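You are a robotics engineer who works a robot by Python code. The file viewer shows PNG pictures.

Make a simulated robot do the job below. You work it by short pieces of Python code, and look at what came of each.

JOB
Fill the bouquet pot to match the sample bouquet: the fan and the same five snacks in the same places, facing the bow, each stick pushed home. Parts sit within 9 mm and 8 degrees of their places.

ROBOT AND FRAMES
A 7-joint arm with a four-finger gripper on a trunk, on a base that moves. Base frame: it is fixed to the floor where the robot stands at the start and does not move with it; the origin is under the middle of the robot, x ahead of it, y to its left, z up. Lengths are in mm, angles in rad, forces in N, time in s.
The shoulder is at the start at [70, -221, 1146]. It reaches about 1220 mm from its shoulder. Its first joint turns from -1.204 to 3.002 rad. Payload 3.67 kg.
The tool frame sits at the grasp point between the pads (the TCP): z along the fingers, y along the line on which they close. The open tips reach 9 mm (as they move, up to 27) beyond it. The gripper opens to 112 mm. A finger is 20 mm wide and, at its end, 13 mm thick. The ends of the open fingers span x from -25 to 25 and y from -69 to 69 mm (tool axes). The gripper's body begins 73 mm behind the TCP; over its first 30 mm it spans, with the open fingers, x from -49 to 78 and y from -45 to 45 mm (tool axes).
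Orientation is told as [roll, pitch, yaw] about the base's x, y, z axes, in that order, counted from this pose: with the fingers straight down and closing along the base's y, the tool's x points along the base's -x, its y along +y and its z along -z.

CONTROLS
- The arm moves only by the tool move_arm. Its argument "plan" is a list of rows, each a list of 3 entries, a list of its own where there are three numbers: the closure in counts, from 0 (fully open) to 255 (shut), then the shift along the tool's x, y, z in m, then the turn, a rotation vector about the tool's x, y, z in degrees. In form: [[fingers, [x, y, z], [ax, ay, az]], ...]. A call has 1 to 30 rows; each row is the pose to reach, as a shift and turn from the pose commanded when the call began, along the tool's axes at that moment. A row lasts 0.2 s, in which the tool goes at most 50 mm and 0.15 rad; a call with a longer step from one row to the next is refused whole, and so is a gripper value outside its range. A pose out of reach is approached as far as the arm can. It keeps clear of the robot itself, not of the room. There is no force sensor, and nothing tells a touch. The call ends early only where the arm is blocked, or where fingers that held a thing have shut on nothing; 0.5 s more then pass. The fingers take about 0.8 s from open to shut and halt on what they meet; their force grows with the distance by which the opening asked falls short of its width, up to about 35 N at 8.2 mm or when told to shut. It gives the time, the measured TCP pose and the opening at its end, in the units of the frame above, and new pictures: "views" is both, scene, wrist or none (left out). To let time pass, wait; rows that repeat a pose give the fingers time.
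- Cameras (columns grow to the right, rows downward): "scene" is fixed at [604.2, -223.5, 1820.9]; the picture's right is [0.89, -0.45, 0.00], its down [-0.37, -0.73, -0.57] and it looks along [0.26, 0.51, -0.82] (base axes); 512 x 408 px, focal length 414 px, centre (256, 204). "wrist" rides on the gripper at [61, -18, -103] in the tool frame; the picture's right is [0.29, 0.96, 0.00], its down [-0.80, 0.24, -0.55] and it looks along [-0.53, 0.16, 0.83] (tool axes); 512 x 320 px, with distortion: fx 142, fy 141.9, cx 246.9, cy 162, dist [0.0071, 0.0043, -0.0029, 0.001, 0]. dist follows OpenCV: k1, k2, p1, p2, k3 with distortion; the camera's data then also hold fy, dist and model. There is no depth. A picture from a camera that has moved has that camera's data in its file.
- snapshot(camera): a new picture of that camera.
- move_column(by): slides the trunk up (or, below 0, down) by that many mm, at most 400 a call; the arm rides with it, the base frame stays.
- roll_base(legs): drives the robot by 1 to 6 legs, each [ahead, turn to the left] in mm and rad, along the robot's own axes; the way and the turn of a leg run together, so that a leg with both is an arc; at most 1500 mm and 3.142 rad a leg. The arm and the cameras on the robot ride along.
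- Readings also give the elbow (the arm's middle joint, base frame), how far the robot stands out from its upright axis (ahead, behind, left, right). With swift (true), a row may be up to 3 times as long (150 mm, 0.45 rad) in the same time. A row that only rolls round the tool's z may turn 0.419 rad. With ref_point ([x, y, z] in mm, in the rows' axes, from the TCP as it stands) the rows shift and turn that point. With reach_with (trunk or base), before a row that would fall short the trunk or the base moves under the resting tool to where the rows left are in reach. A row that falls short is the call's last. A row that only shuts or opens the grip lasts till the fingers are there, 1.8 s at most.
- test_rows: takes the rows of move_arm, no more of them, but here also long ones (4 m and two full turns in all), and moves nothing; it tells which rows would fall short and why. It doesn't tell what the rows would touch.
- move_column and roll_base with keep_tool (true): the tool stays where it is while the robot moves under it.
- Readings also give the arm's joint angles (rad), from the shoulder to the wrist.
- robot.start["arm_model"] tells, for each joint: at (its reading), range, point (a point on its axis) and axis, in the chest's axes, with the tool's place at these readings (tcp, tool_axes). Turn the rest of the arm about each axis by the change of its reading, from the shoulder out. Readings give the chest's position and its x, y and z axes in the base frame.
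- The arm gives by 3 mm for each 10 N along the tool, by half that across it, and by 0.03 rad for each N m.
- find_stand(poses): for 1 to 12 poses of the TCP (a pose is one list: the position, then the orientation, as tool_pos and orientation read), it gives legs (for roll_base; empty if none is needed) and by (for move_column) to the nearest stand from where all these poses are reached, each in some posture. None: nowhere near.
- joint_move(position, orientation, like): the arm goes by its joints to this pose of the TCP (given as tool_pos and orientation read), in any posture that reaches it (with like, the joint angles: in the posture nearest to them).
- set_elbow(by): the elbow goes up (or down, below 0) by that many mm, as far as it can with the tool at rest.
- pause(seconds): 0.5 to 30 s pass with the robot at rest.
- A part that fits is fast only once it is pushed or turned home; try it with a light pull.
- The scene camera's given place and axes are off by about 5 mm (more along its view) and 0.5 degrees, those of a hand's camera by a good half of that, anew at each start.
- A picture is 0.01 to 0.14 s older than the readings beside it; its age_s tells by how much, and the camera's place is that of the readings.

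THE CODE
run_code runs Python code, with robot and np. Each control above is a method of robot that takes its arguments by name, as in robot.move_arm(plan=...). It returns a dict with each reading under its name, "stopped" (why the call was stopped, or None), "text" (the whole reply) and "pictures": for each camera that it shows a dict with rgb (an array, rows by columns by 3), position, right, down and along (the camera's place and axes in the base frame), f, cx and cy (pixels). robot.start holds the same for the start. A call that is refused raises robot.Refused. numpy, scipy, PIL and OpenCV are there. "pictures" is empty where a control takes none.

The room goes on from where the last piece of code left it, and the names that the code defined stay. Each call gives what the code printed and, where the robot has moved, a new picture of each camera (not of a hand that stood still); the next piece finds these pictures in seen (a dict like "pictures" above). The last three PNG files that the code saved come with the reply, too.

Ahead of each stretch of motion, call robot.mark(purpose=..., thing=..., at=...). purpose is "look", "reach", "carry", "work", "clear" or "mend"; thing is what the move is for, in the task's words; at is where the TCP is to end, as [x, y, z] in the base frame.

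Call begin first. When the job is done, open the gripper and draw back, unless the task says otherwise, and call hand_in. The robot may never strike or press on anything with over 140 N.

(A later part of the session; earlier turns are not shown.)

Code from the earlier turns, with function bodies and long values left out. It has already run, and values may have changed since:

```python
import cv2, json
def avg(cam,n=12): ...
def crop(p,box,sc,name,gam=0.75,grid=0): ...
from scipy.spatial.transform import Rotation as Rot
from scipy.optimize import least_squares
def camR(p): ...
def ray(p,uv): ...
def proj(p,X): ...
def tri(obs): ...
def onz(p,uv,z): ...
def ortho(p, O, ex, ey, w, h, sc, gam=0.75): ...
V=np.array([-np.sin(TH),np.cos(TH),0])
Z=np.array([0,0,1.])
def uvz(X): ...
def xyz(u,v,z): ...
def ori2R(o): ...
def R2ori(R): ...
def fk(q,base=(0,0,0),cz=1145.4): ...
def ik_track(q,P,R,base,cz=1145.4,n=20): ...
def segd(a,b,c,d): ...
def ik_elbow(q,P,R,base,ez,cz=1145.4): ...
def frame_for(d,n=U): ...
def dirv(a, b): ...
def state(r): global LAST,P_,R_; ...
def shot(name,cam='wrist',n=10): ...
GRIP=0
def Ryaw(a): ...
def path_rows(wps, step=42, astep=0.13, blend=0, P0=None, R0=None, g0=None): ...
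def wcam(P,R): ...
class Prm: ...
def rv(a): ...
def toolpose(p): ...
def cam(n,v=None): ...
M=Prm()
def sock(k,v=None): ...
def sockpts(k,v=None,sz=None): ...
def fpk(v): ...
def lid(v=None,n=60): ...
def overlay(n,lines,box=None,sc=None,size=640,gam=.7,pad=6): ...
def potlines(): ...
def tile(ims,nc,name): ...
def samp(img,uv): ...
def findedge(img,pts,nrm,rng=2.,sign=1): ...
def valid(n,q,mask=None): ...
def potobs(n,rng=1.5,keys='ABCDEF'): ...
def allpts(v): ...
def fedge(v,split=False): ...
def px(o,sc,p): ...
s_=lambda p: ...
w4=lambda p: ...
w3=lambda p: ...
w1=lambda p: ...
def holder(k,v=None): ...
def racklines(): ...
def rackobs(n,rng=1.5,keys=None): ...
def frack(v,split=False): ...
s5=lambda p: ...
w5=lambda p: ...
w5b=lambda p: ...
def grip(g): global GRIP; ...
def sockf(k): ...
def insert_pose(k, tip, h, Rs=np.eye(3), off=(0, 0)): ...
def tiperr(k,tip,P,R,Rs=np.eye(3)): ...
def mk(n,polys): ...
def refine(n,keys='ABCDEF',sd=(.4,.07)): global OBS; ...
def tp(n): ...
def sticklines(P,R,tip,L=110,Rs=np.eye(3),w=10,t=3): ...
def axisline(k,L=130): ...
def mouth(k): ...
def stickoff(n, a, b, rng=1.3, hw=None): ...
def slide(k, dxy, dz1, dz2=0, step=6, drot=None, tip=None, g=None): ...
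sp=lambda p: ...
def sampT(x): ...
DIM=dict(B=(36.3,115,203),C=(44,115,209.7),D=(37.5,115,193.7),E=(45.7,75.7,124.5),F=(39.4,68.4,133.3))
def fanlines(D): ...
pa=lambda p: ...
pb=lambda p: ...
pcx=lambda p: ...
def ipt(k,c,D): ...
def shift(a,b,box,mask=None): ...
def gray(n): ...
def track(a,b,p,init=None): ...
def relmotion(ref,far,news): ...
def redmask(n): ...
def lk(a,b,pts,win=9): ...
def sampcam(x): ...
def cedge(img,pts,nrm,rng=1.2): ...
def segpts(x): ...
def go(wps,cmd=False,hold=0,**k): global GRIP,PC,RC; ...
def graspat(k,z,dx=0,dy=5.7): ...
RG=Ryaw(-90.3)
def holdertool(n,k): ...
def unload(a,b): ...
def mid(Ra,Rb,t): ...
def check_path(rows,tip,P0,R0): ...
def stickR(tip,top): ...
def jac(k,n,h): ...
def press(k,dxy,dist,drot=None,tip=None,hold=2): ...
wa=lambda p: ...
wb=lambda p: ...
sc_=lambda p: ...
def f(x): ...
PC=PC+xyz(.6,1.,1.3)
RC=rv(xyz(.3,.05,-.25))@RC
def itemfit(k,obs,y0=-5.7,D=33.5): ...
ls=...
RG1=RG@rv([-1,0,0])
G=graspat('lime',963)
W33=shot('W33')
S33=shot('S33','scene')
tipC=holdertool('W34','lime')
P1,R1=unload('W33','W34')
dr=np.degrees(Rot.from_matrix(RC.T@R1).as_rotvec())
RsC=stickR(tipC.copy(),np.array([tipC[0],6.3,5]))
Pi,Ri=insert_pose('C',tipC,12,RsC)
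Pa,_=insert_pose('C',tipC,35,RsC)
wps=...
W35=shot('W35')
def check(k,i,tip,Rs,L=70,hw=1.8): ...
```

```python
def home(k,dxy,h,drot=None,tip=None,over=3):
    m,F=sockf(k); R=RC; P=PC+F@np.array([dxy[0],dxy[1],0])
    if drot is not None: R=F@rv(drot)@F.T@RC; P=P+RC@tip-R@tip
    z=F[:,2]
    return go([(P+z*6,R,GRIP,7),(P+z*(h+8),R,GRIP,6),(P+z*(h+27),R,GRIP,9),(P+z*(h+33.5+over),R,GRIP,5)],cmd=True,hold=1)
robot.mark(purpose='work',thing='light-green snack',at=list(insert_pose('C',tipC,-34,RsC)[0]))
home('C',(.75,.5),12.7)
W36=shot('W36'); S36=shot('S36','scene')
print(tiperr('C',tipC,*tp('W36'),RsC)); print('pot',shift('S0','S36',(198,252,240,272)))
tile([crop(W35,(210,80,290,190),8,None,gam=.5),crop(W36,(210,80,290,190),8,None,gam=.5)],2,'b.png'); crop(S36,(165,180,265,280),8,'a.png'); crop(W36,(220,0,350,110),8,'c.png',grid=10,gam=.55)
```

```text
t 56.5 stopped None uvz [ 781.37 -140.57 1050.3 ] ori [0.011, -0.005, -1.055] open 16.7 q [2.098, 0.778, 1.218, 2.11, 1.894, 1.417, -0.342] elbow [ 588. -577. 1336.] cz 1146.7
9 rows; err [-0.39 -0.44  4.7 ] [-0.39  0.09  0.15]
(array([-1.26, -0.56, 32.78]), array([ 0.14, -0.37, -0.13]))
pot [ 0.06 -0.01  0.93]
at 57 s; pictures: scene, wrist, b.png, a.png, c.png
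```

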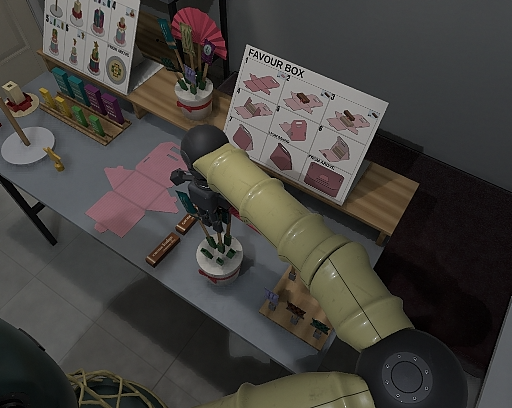

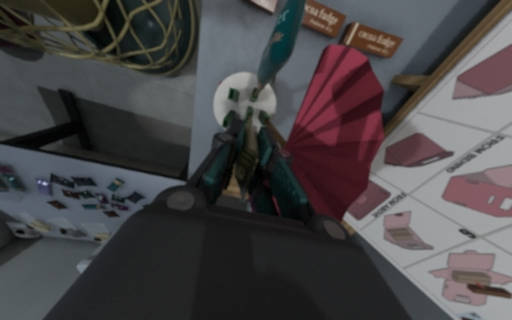

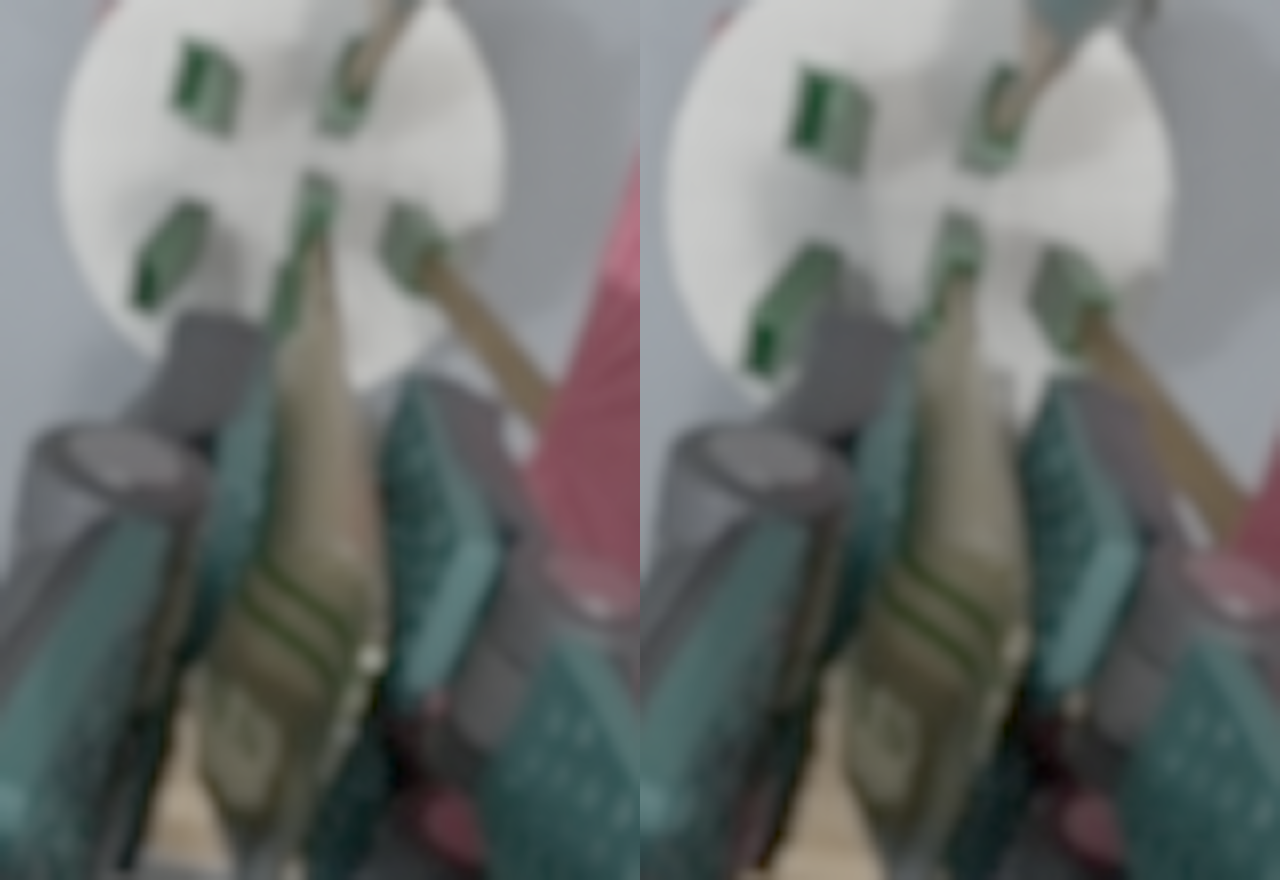

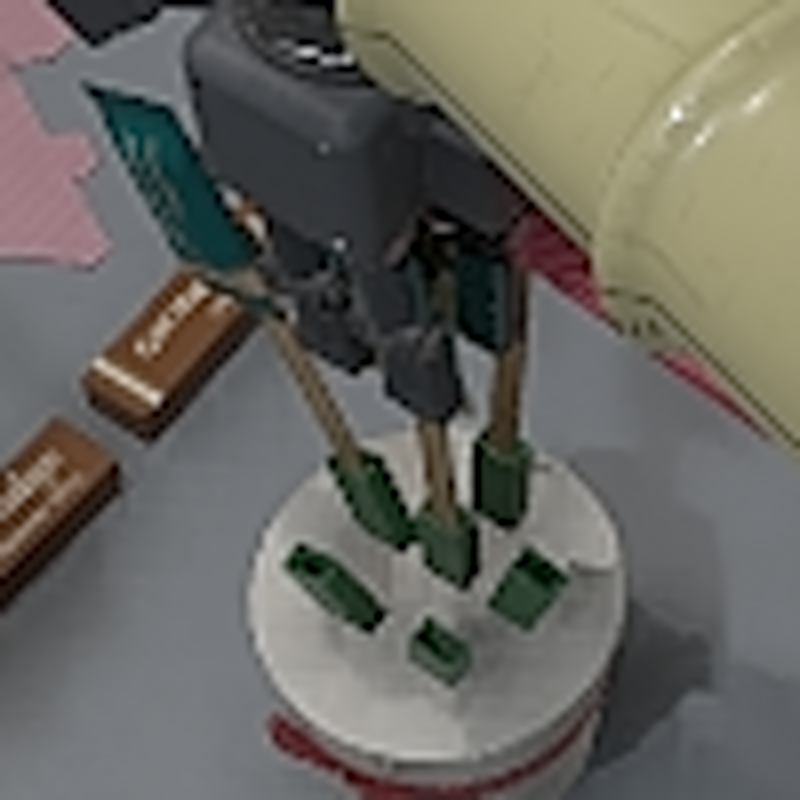

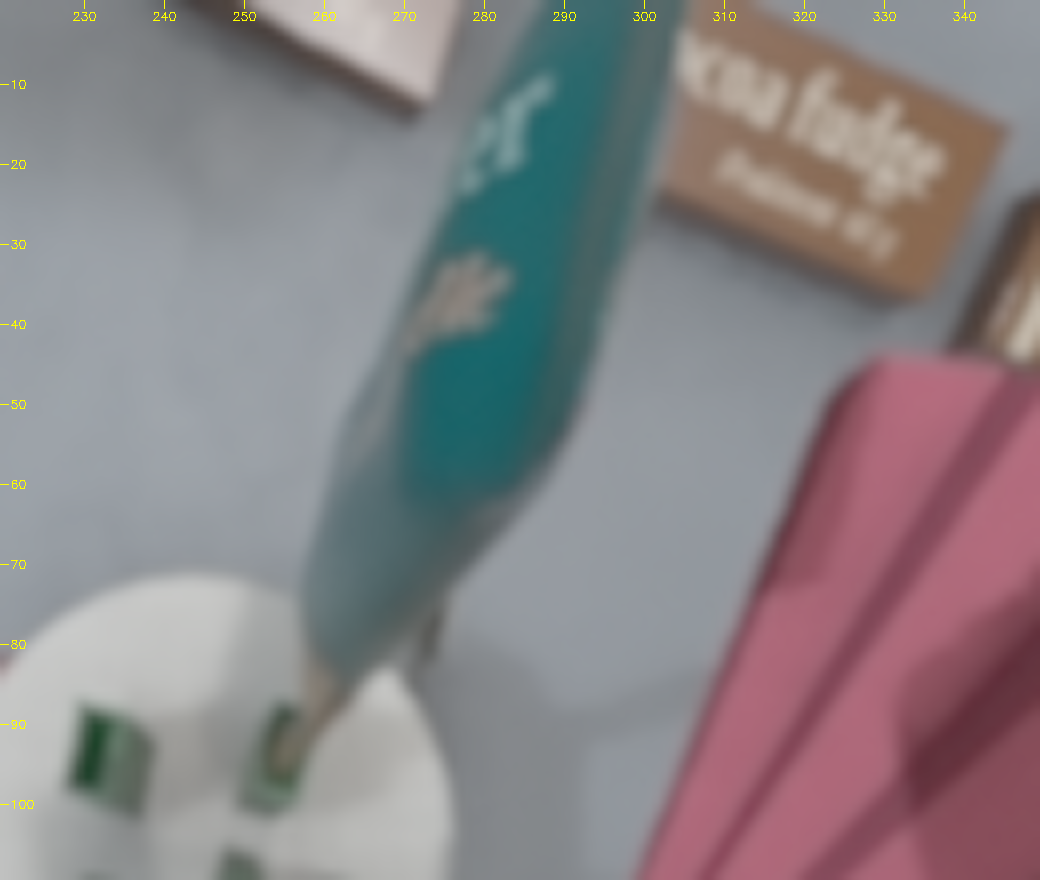

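```python
m,F=sockf('C'); PC=PC+xyz(-.7,-.1,1.); RC=rv(xyz(-.2,0,.2))@RC
robot.mark(purpose='clear',thing='light-green snack',at=list(PC-F[:,2]*85))
grip(180)
go([(PC-F[:,2]*85,RC,180,32)],cmd=True)
W37=shot('W37')
G=graspat('pur',956); print(uvz(G))
robot.mark(purpose='reach',thing='purple snack',at=list(G))
go([(xyz(790,-275,1125),RG1,172),(G+Z*95,RG1,162),(G,RG1,162,28)],cmd=True,blend=.7)
W38=shot('W38'); S38=shot('S38','scene')
crop(W38,(100,0,400,220),4,'a.png'); crop(S38,(165,170,275,290),9,'b.png',grid=5); crop(W37,(210,10,330,170),7,'c.png',grid=10,gam=.55)
```

```text
t 57.4 stopped None uvz [ 782.17 -140.56 1045.2 ] ori [0.011, -0.004, -1.055] open 32.4 q [2.094, 0.778, 1.215, 2.114, 1.888, 1.41, -0.339] elbow [ 592. -574. 1331.] cz 1146.6
t 58.6 stopped None uvz [ 781.31 -141.69 1129.  ] ori [0.013, -0.002, -1.058] open 32.4 q [2.176, 0.78, 1.286, 2.059, 2.002, 1.513, -0.375] elbow [ 573. -578. 1360.] cz 1146.3
3 rows; err [ 0.48 -1.31 -2.6 ] [-0.01 -0.03 -0.22]
[ 854.07 -316.65  956.  ]
t 61.2 stopped None uvz [ 854.01 -318.25  954.4 ] ori [0.018, -0.001, -1.064] open 41.2 q [1.988, 1.021, 1.114, 1.976, 1.717, 1.389, -0.679] elbow [ 524. -660. 1254.] cz 1145.2
11 rows; err [-0.06 -1.6  -1.6 ] [-0.06 -0.03  0.04]
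at 61 s; pictures: scene, wrist, a.png, b.png, c.png
```

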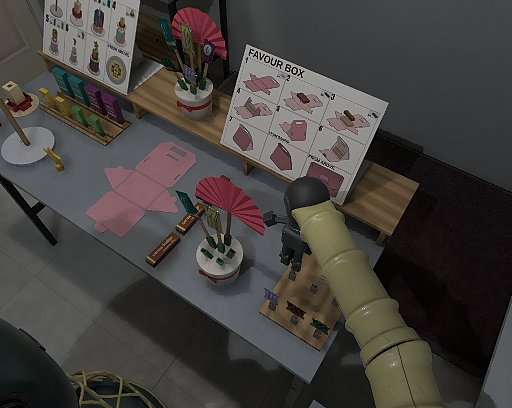

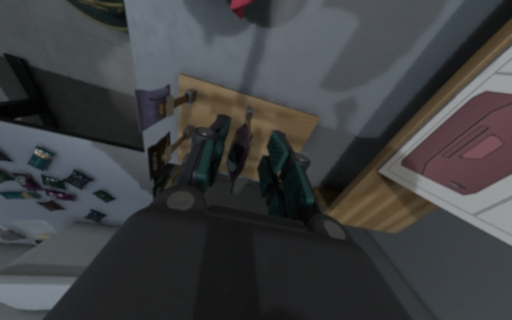

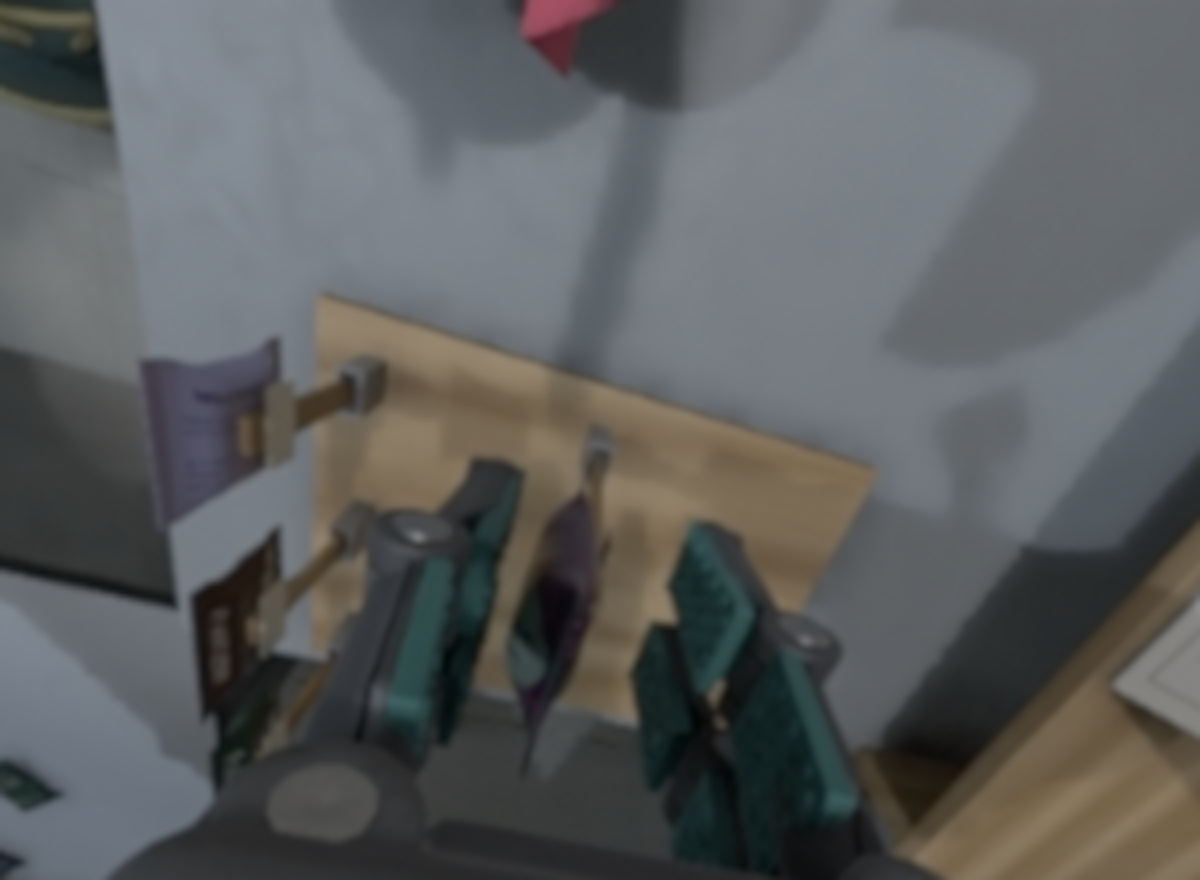

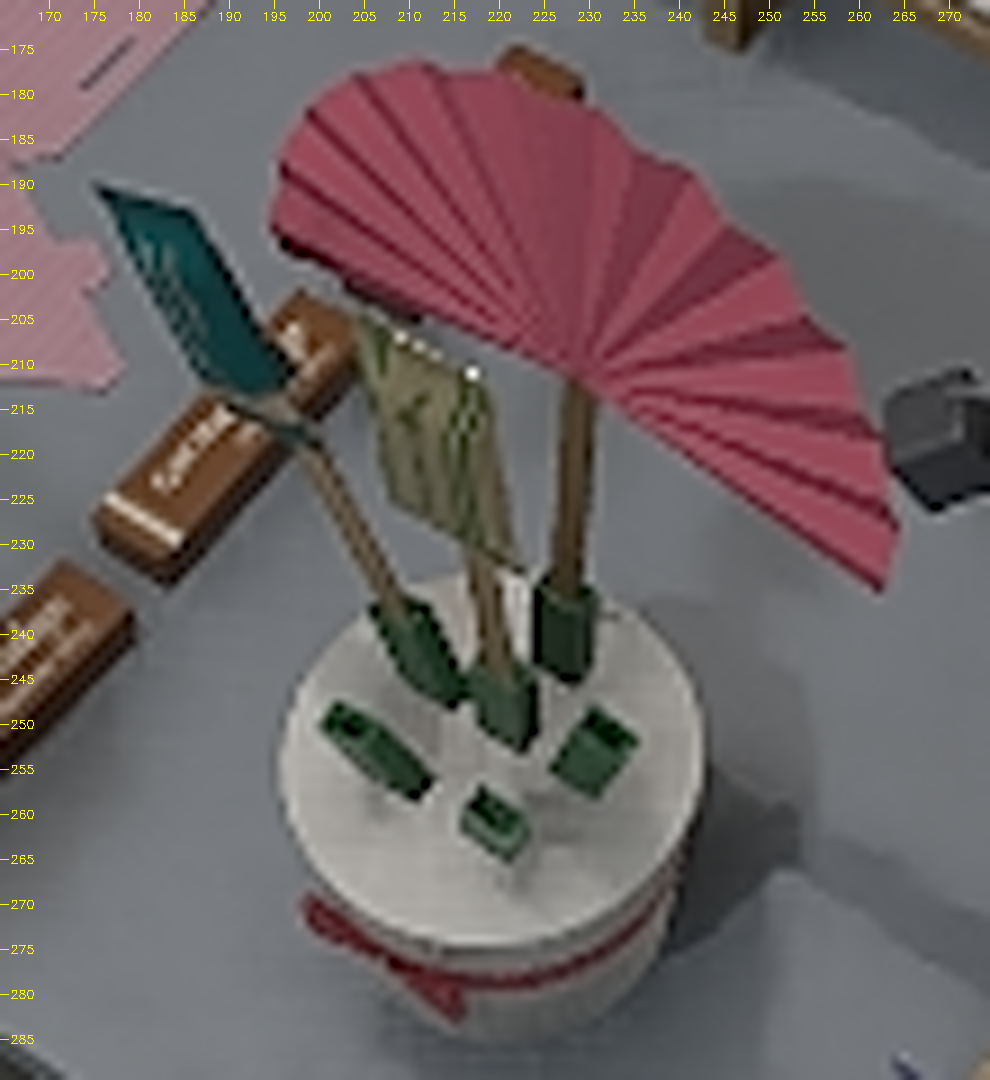

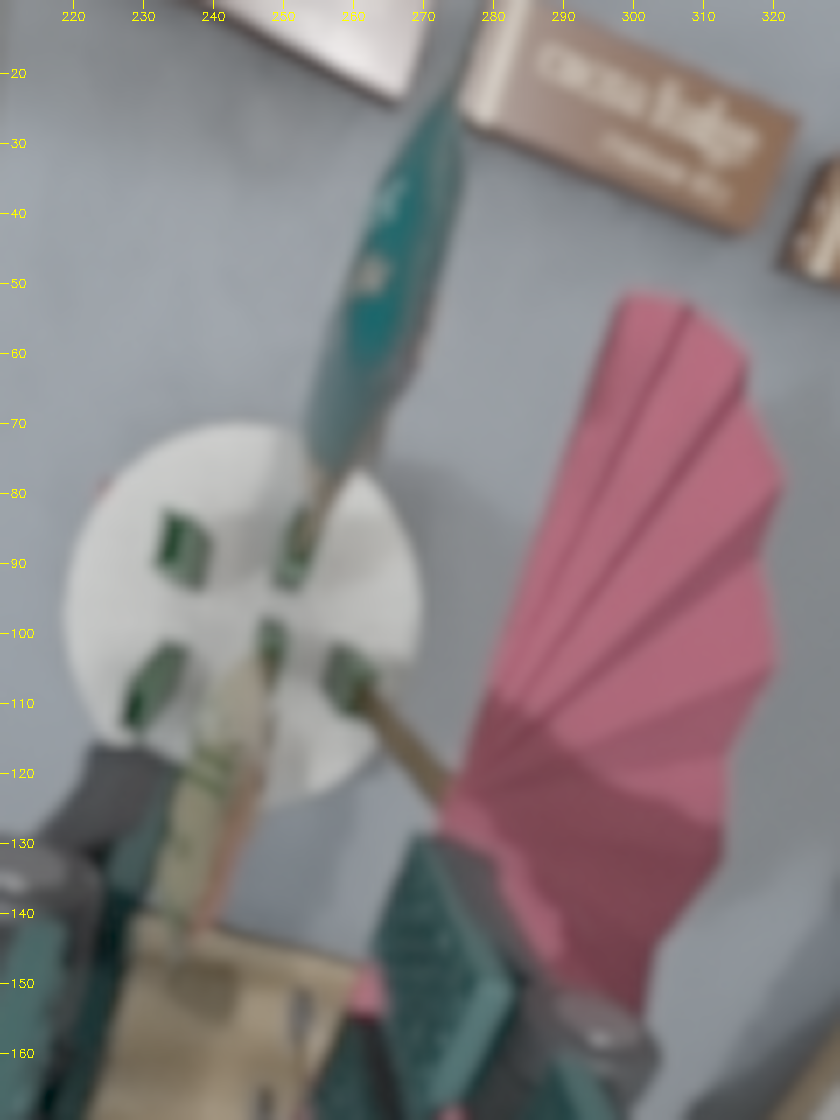

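```python
print('fan',shift('S33','S38',(232,185,260,230)))
grip(255)
W39=shot('W39')
tipD=holdertool('W39','pur'); P1,R1=unload('W38','W39'); dr=np.degrees(Rot.from_matrix(RC.T@R1).as_rotvec()); print('load turn',dr)
assert 8<LAST['opening']<26 and np.abs(dr).max()<1.5
tipD[1]+=dr[0]*4; RsD=stickR(tipD.copy(),np.array([tipD[0],6.3,5])); print(tipD)
Pi,Ri=insert_pose('D',tipD,12,RsD); Pa,_=insert_pose('D',tipD,35,RsD)
wps=[(P1+Z*5,R1,255,10),(P1+Z*65,R1,255,25),(xyz(797,-312,1103),mid(R1,Ri,.25),255),(Pa,Ri,255),(Pi,Ri,255,15)]
robot.mark(purpose='carry',thing='purple snack',at=list(insert_pose('D',tipD,-34,RsD)[0]))
go(wps,cmd=True,blend=.6)
W40=shot('W40'); S40=shot('S40','scene')
check('D',40,tipD,RsD,L=50)
crop(W40,(180,40,320,180),7,'b.png',grid=10,gam=.6)
```

```text
fan [0.01 0.01 1.01]
t 61.9 stopped None uvz [ 854.68 -317.25  955.7 ] ori [0.016, -0.001, -1.064] open 17.3 q [1.988, 1.021, 1.115, 1.976, 1.719, 1.393, -0.679] elbow [ 524. -660. 1254.] cz 1145.2
tip in tool [  1.1    3.33 166.76]
load turn [ 0.15 -0.05 -0.05]
[  1.1    3.95 166.76]
t 64.4 stopped None uvz [ 781.72 -230.67 1078.6 ] ori [0.015, 0.299, -1.058] open 17.3 q [2.1, 1.08, 1.255, 2.114, 2.014, 1.323, -0.6] elbow [ 483. -678. 1273.] cz 1145.5
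10 rows; err [ 0.54 -0.5  -0.54] [0.13 0.15 0.02]
S40 [-0.83 -0.55] centre [0.86 0.73 0.73 0.61 0.61 0.84 0.84 0.84 0.84 0.71 0.83 0.83] width [10.06  9.78  9.75  9.96  9.44  9.41  9.86  9.82  9.79  9.99  9.72  9.22]
jac (array([ 1.  , -0.08, -0.  ]), array([ 0.08,  0.94, -0.37])) (array([0.4 , 0.98, 0.  ]), array([-1.02,  0.39, -0.27]))
err (array([ -0.51,  -0.07, -11.76]), array([ 0.15,  0.14, -0.  ]))
at 64 s; pictures: scene, wrist, a.png, b.png
```

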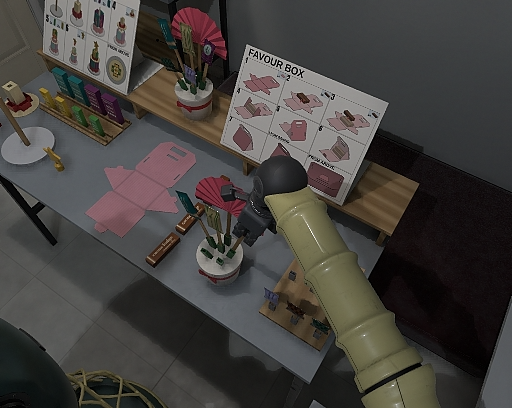

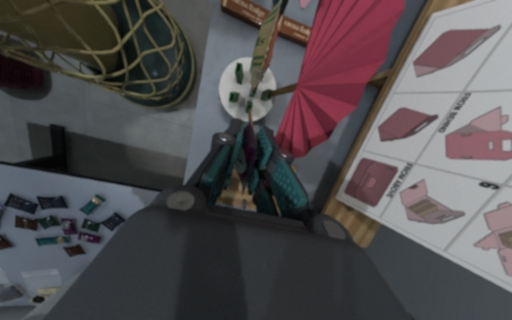

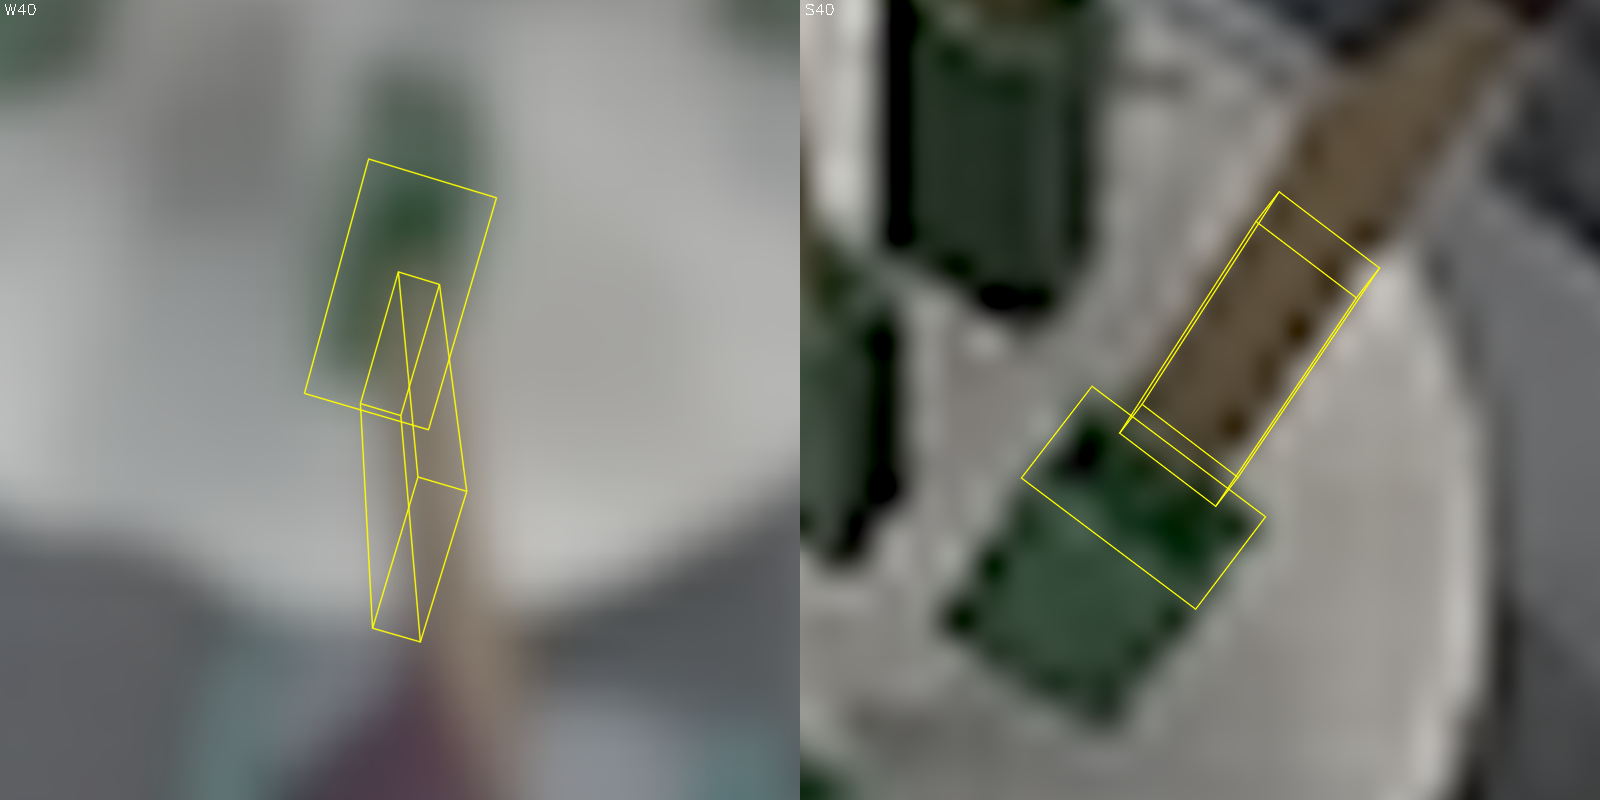

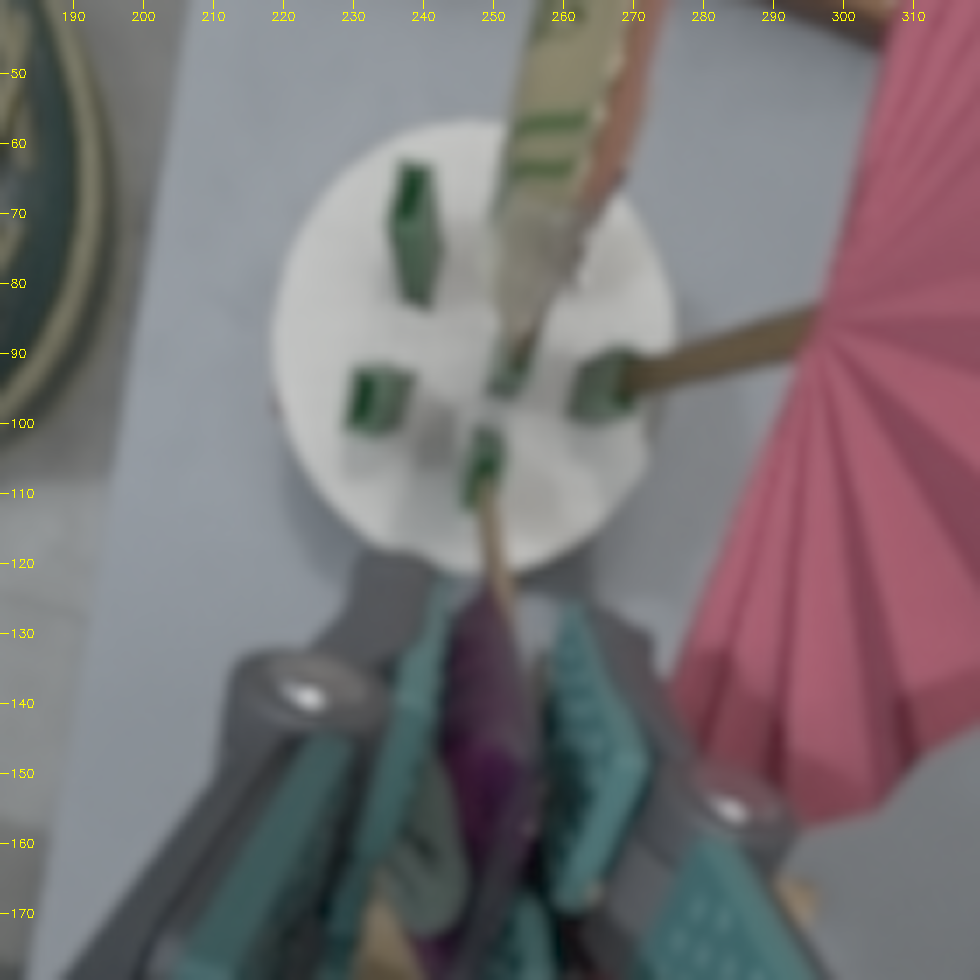

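```python
tipD=tipD+[.8,.7,0]; RsD=stickR(tipD.copy(),np.array([tipD[0],8.7,5])); print(tiperr('D',tipD,*tp('W40'),RsD))
robot.mark(purpose='work',thing='purple snack',at=list(insert_pose('D',tipD,-34,RsD)[0]))
home('D',(-.3,-.6),11.8,drot=(-.7,0,0),tip=tipD)
W41=shot('W41'); S41=shot('S41','scene')
print(tiperr('D',tipD,*tp('W41'),RsD)); print('pot',shift('S0','S41',(198,252,226,272)))
tile([crop(W40,(210,80,290,190),8,None,gam=.5),crop(W41,(210,80,290,190),8,None,gam=.5)],2,'b.png'); crop(S41,(165,180,275,280),8,'a.png')
```

```text
(array([  0.29,   0.63, -11.77]), array([ 0.75,  0.14, -0.  ]))
t 66.2 stopped None uvz [ 778.88 -216.92 1035.  ] ori [0.031, 0.296, -1.063] open 17.3 q [2.042, 1.07, 1.236, 2.154, 1.929, 1.251, -0.553] elbow [ 494. -677. 1262.] cz 1146.0
9 rows; err [ 0.21 -0.61  2.24] [-0.04 -0.06 -0.33]
(array([ 0.65,  0.32, 34.41]), array([-0.27, -0.02,  0.28]))
pot [ 0.03 -0.06  0.82]
at 66 s; pictures: scene, wrist, b.png, a.png
```

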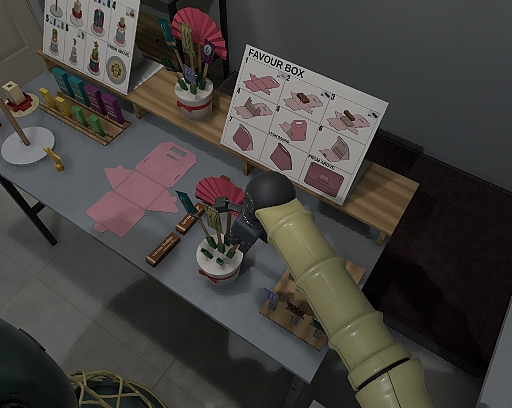

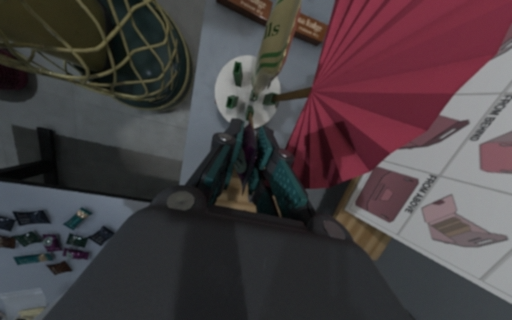

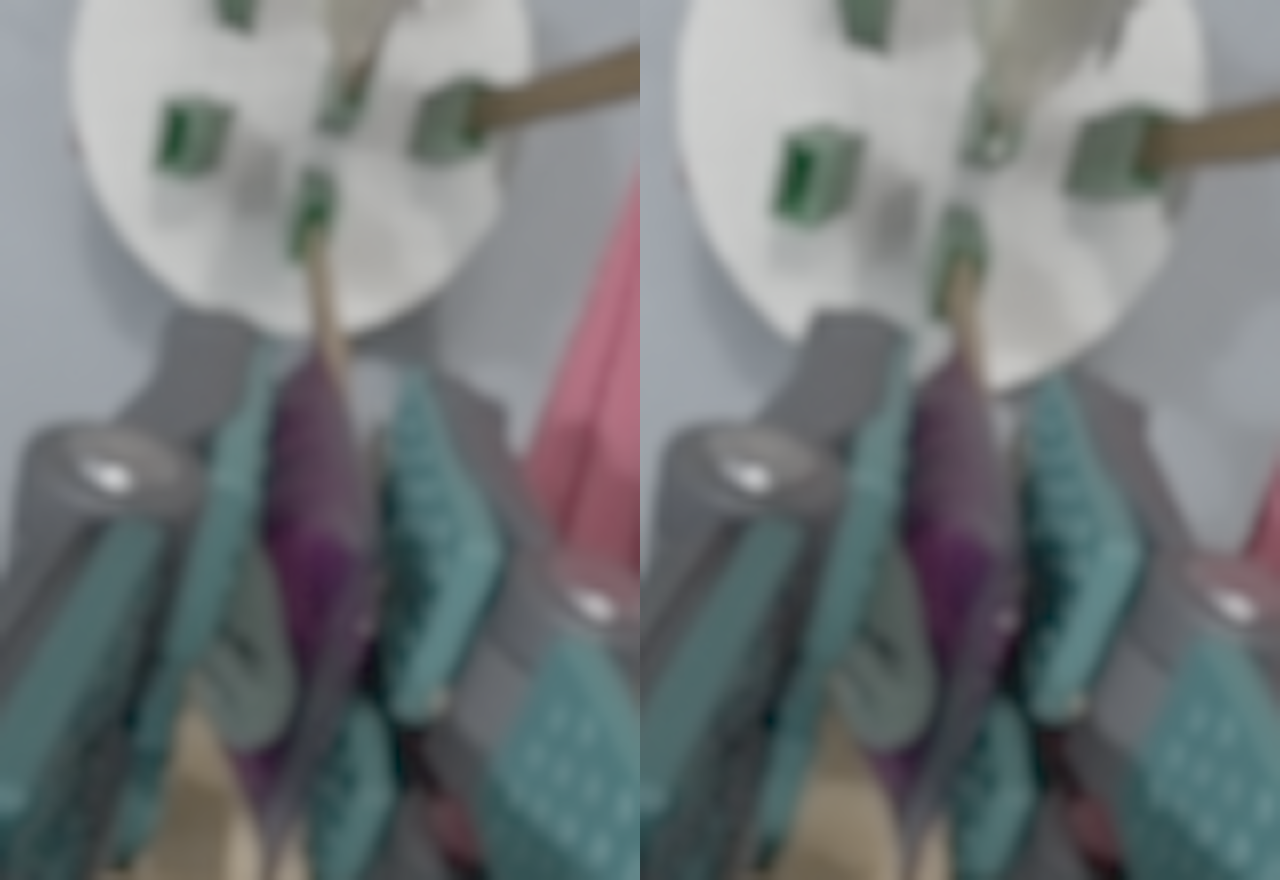

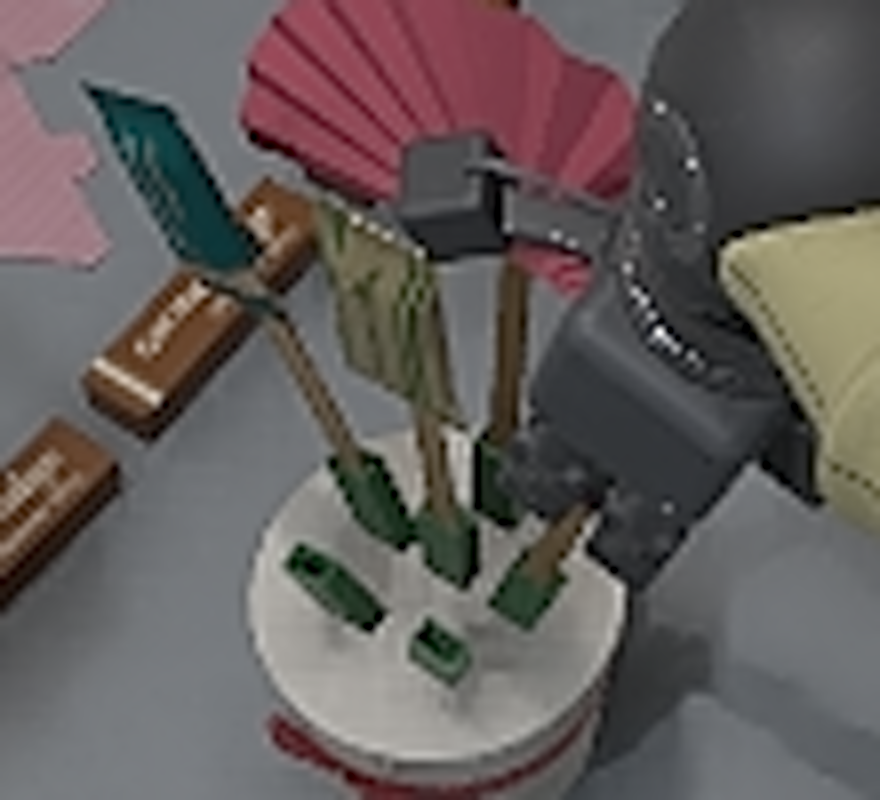

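```python
ims=[]
for n,k,u0 in [('W33','grn',757.5),('W33','brown',758),('W6','grn',757.5),('W23','lil',758.5),('W38','lil',758.5)]:
    h=uvz(holder(k)[:4].mean(0)); o=ortho(cam(n),xyz(u0,h[1],0),V,Z,(-30,30),(810,940),6,.5).copy()
    for z in range(820,940,10):
        y=int((940-z)*6); cv2.line(o,(0,y),(10,y),(255,255,0)); cv2.putText(o,str(z),(10,y+4),0,.35,(255,255,0))
    cv2.line(o,(180,0),(180,800),(255,255,0)); ims.append(o)
tile(ims,5,'a.png')
ims=[]
for n,k,u0 in [('W6','teal',856.5),('W7','teal',856.5),('W7','pur',857),('W6','lime',856)]:
    h=uvz(holder(k)[:4].mean(0)); o=ortho(cam(n),xyz(u0,h[1],0),V,Z,(-30,30),(880,1010),6,.5).copy()
    for z in range(890,1010,10):
        y=int((1010-z)*6); cv2.line(o,(0,y),(10,y),(255,255,0)); cv2.putText(o,str(z),(10,y+4),0,.35,(255,255,0))
    ims.append(o)
tile(ims,4,'b.png')
```

```text
at 66 s; pictures: a.png, b.png
```

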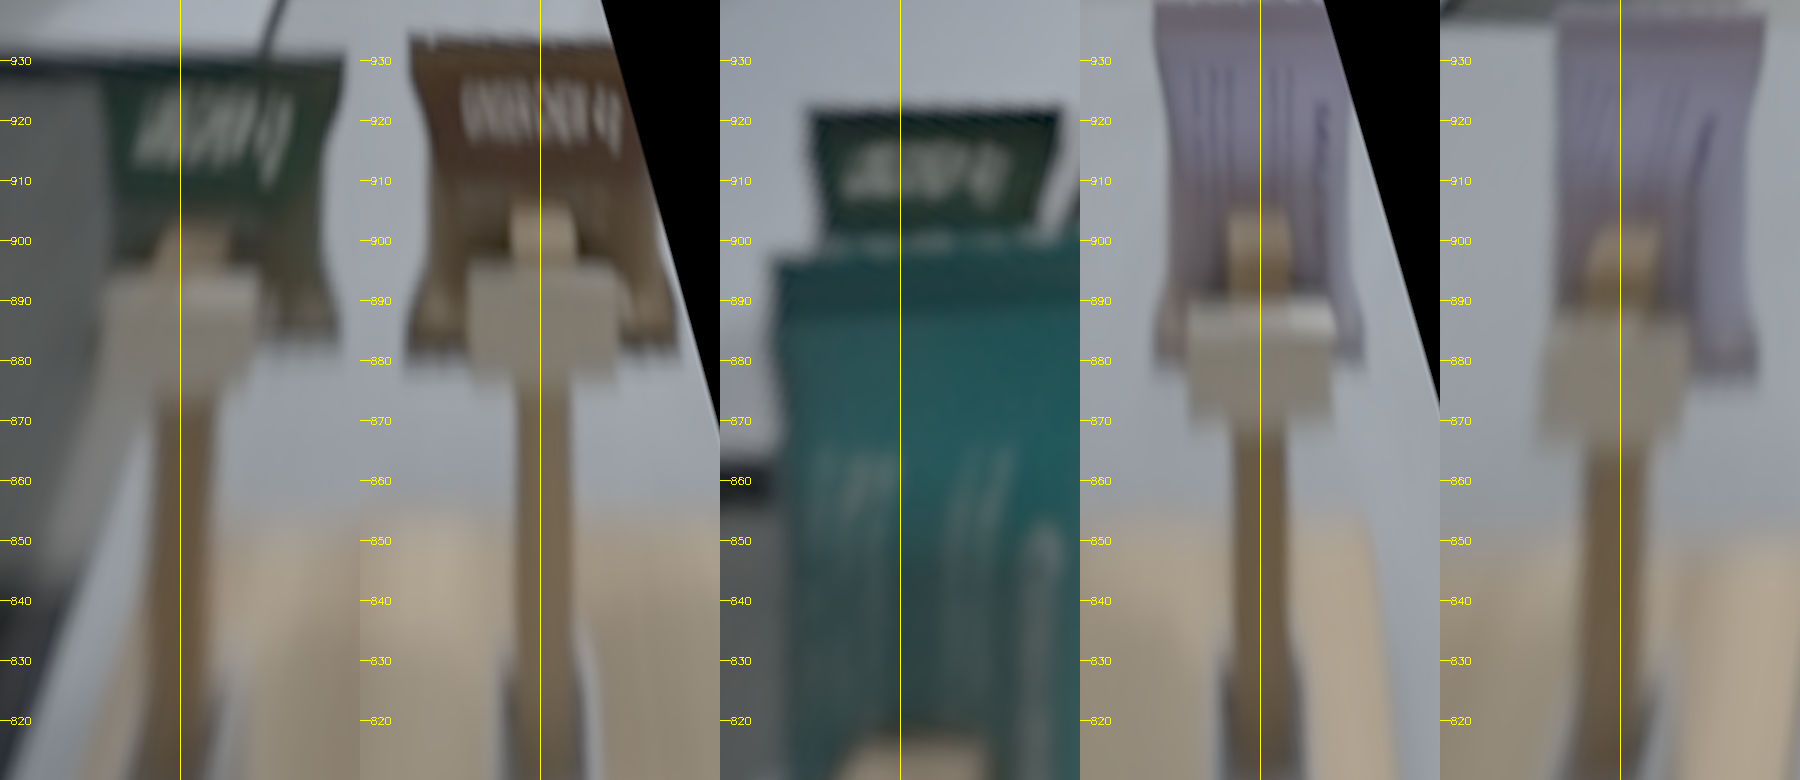

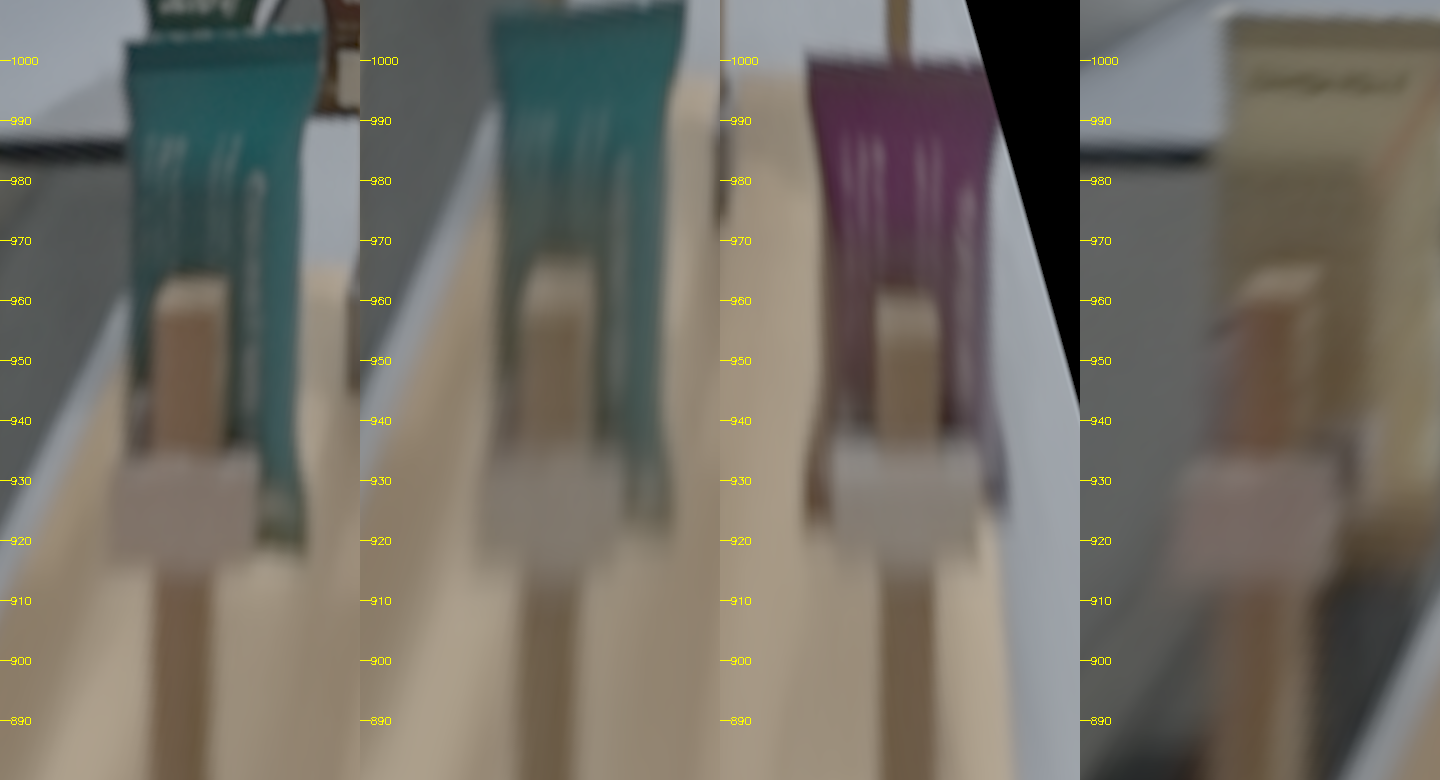

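```python
m,F=sockf('D'); PC=PC+xyz(.3,-.7,-.8); RC=rv(xyz(0,0,-.15))@RC
robot.mark(purpose='clear',thing='purple snack',at=list(PC-F[:,2]*72))
grip(178)
go([(PC-F[:,2]*72,RC,178,32)],cmd=True)
W42=shot('W42')
G=graspat('grn',900,dy=6); print(uvz(G))
robot.mark(purpose='reach',thing='dark green snack',at=list(G))
go([(xyz(762,-345,1075),mid(RC,RG1,.7),172),(G+Z*80,RG1,168),(G,RG1,168,28)],cmd=True,blend=.7)
W43=shot('W43'); S43=shot('S43','scene')
crop(W43,(100,0,400,220),4,'a.png'); crop(S43,(165,170,275,290),9,'b.png',grid=5); crop(W42,(210,10,330,170),7,'c.png',grid=10,gam=.55)
```

```text
t 67.0 stopped None uvz [ 778.52 -215.12 1031.7 ] ori [0.03, 0.296, -1.063] open 34.1 q [2.039, 1.07, 1.232, 2.155, 1.925, 1.246, -0.552] elbow [ 497. -675. 1262.] cz 1145.8
t 68.0 stopped None uvz [ 779.13 -237.93 1099.8 ] ori [0.032, 0.297, -1.064] open 34.1 q [2.126, 1.096, 1.272, 2.112, 2.026, 1.353, -0.595] elbow [ 474. -681. 1280.] cz 1145.8
3 rows; err [ 0.35  0.13 -1.01] [ 0.02 -0.11 -0.25]
[ 753.03 -446.84  900.  ]
t 70.6 stopped None uvz [ 751.97 -445.72  899.1 ] ori [0.018, 0.002, -1.062] open 36.8 q [2.019, 1.368, 1.019, 2.133, 1.574, 1.417, -0.834] elbow [ 371. -736. 1190.] cz 1145.7
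11 rows; err [-1.06  1.12 -0.9 ] [ 0.11 -0.03  0.15]
at 71 s; pictures: scene, wrist, a.png, b.png, c.png
```

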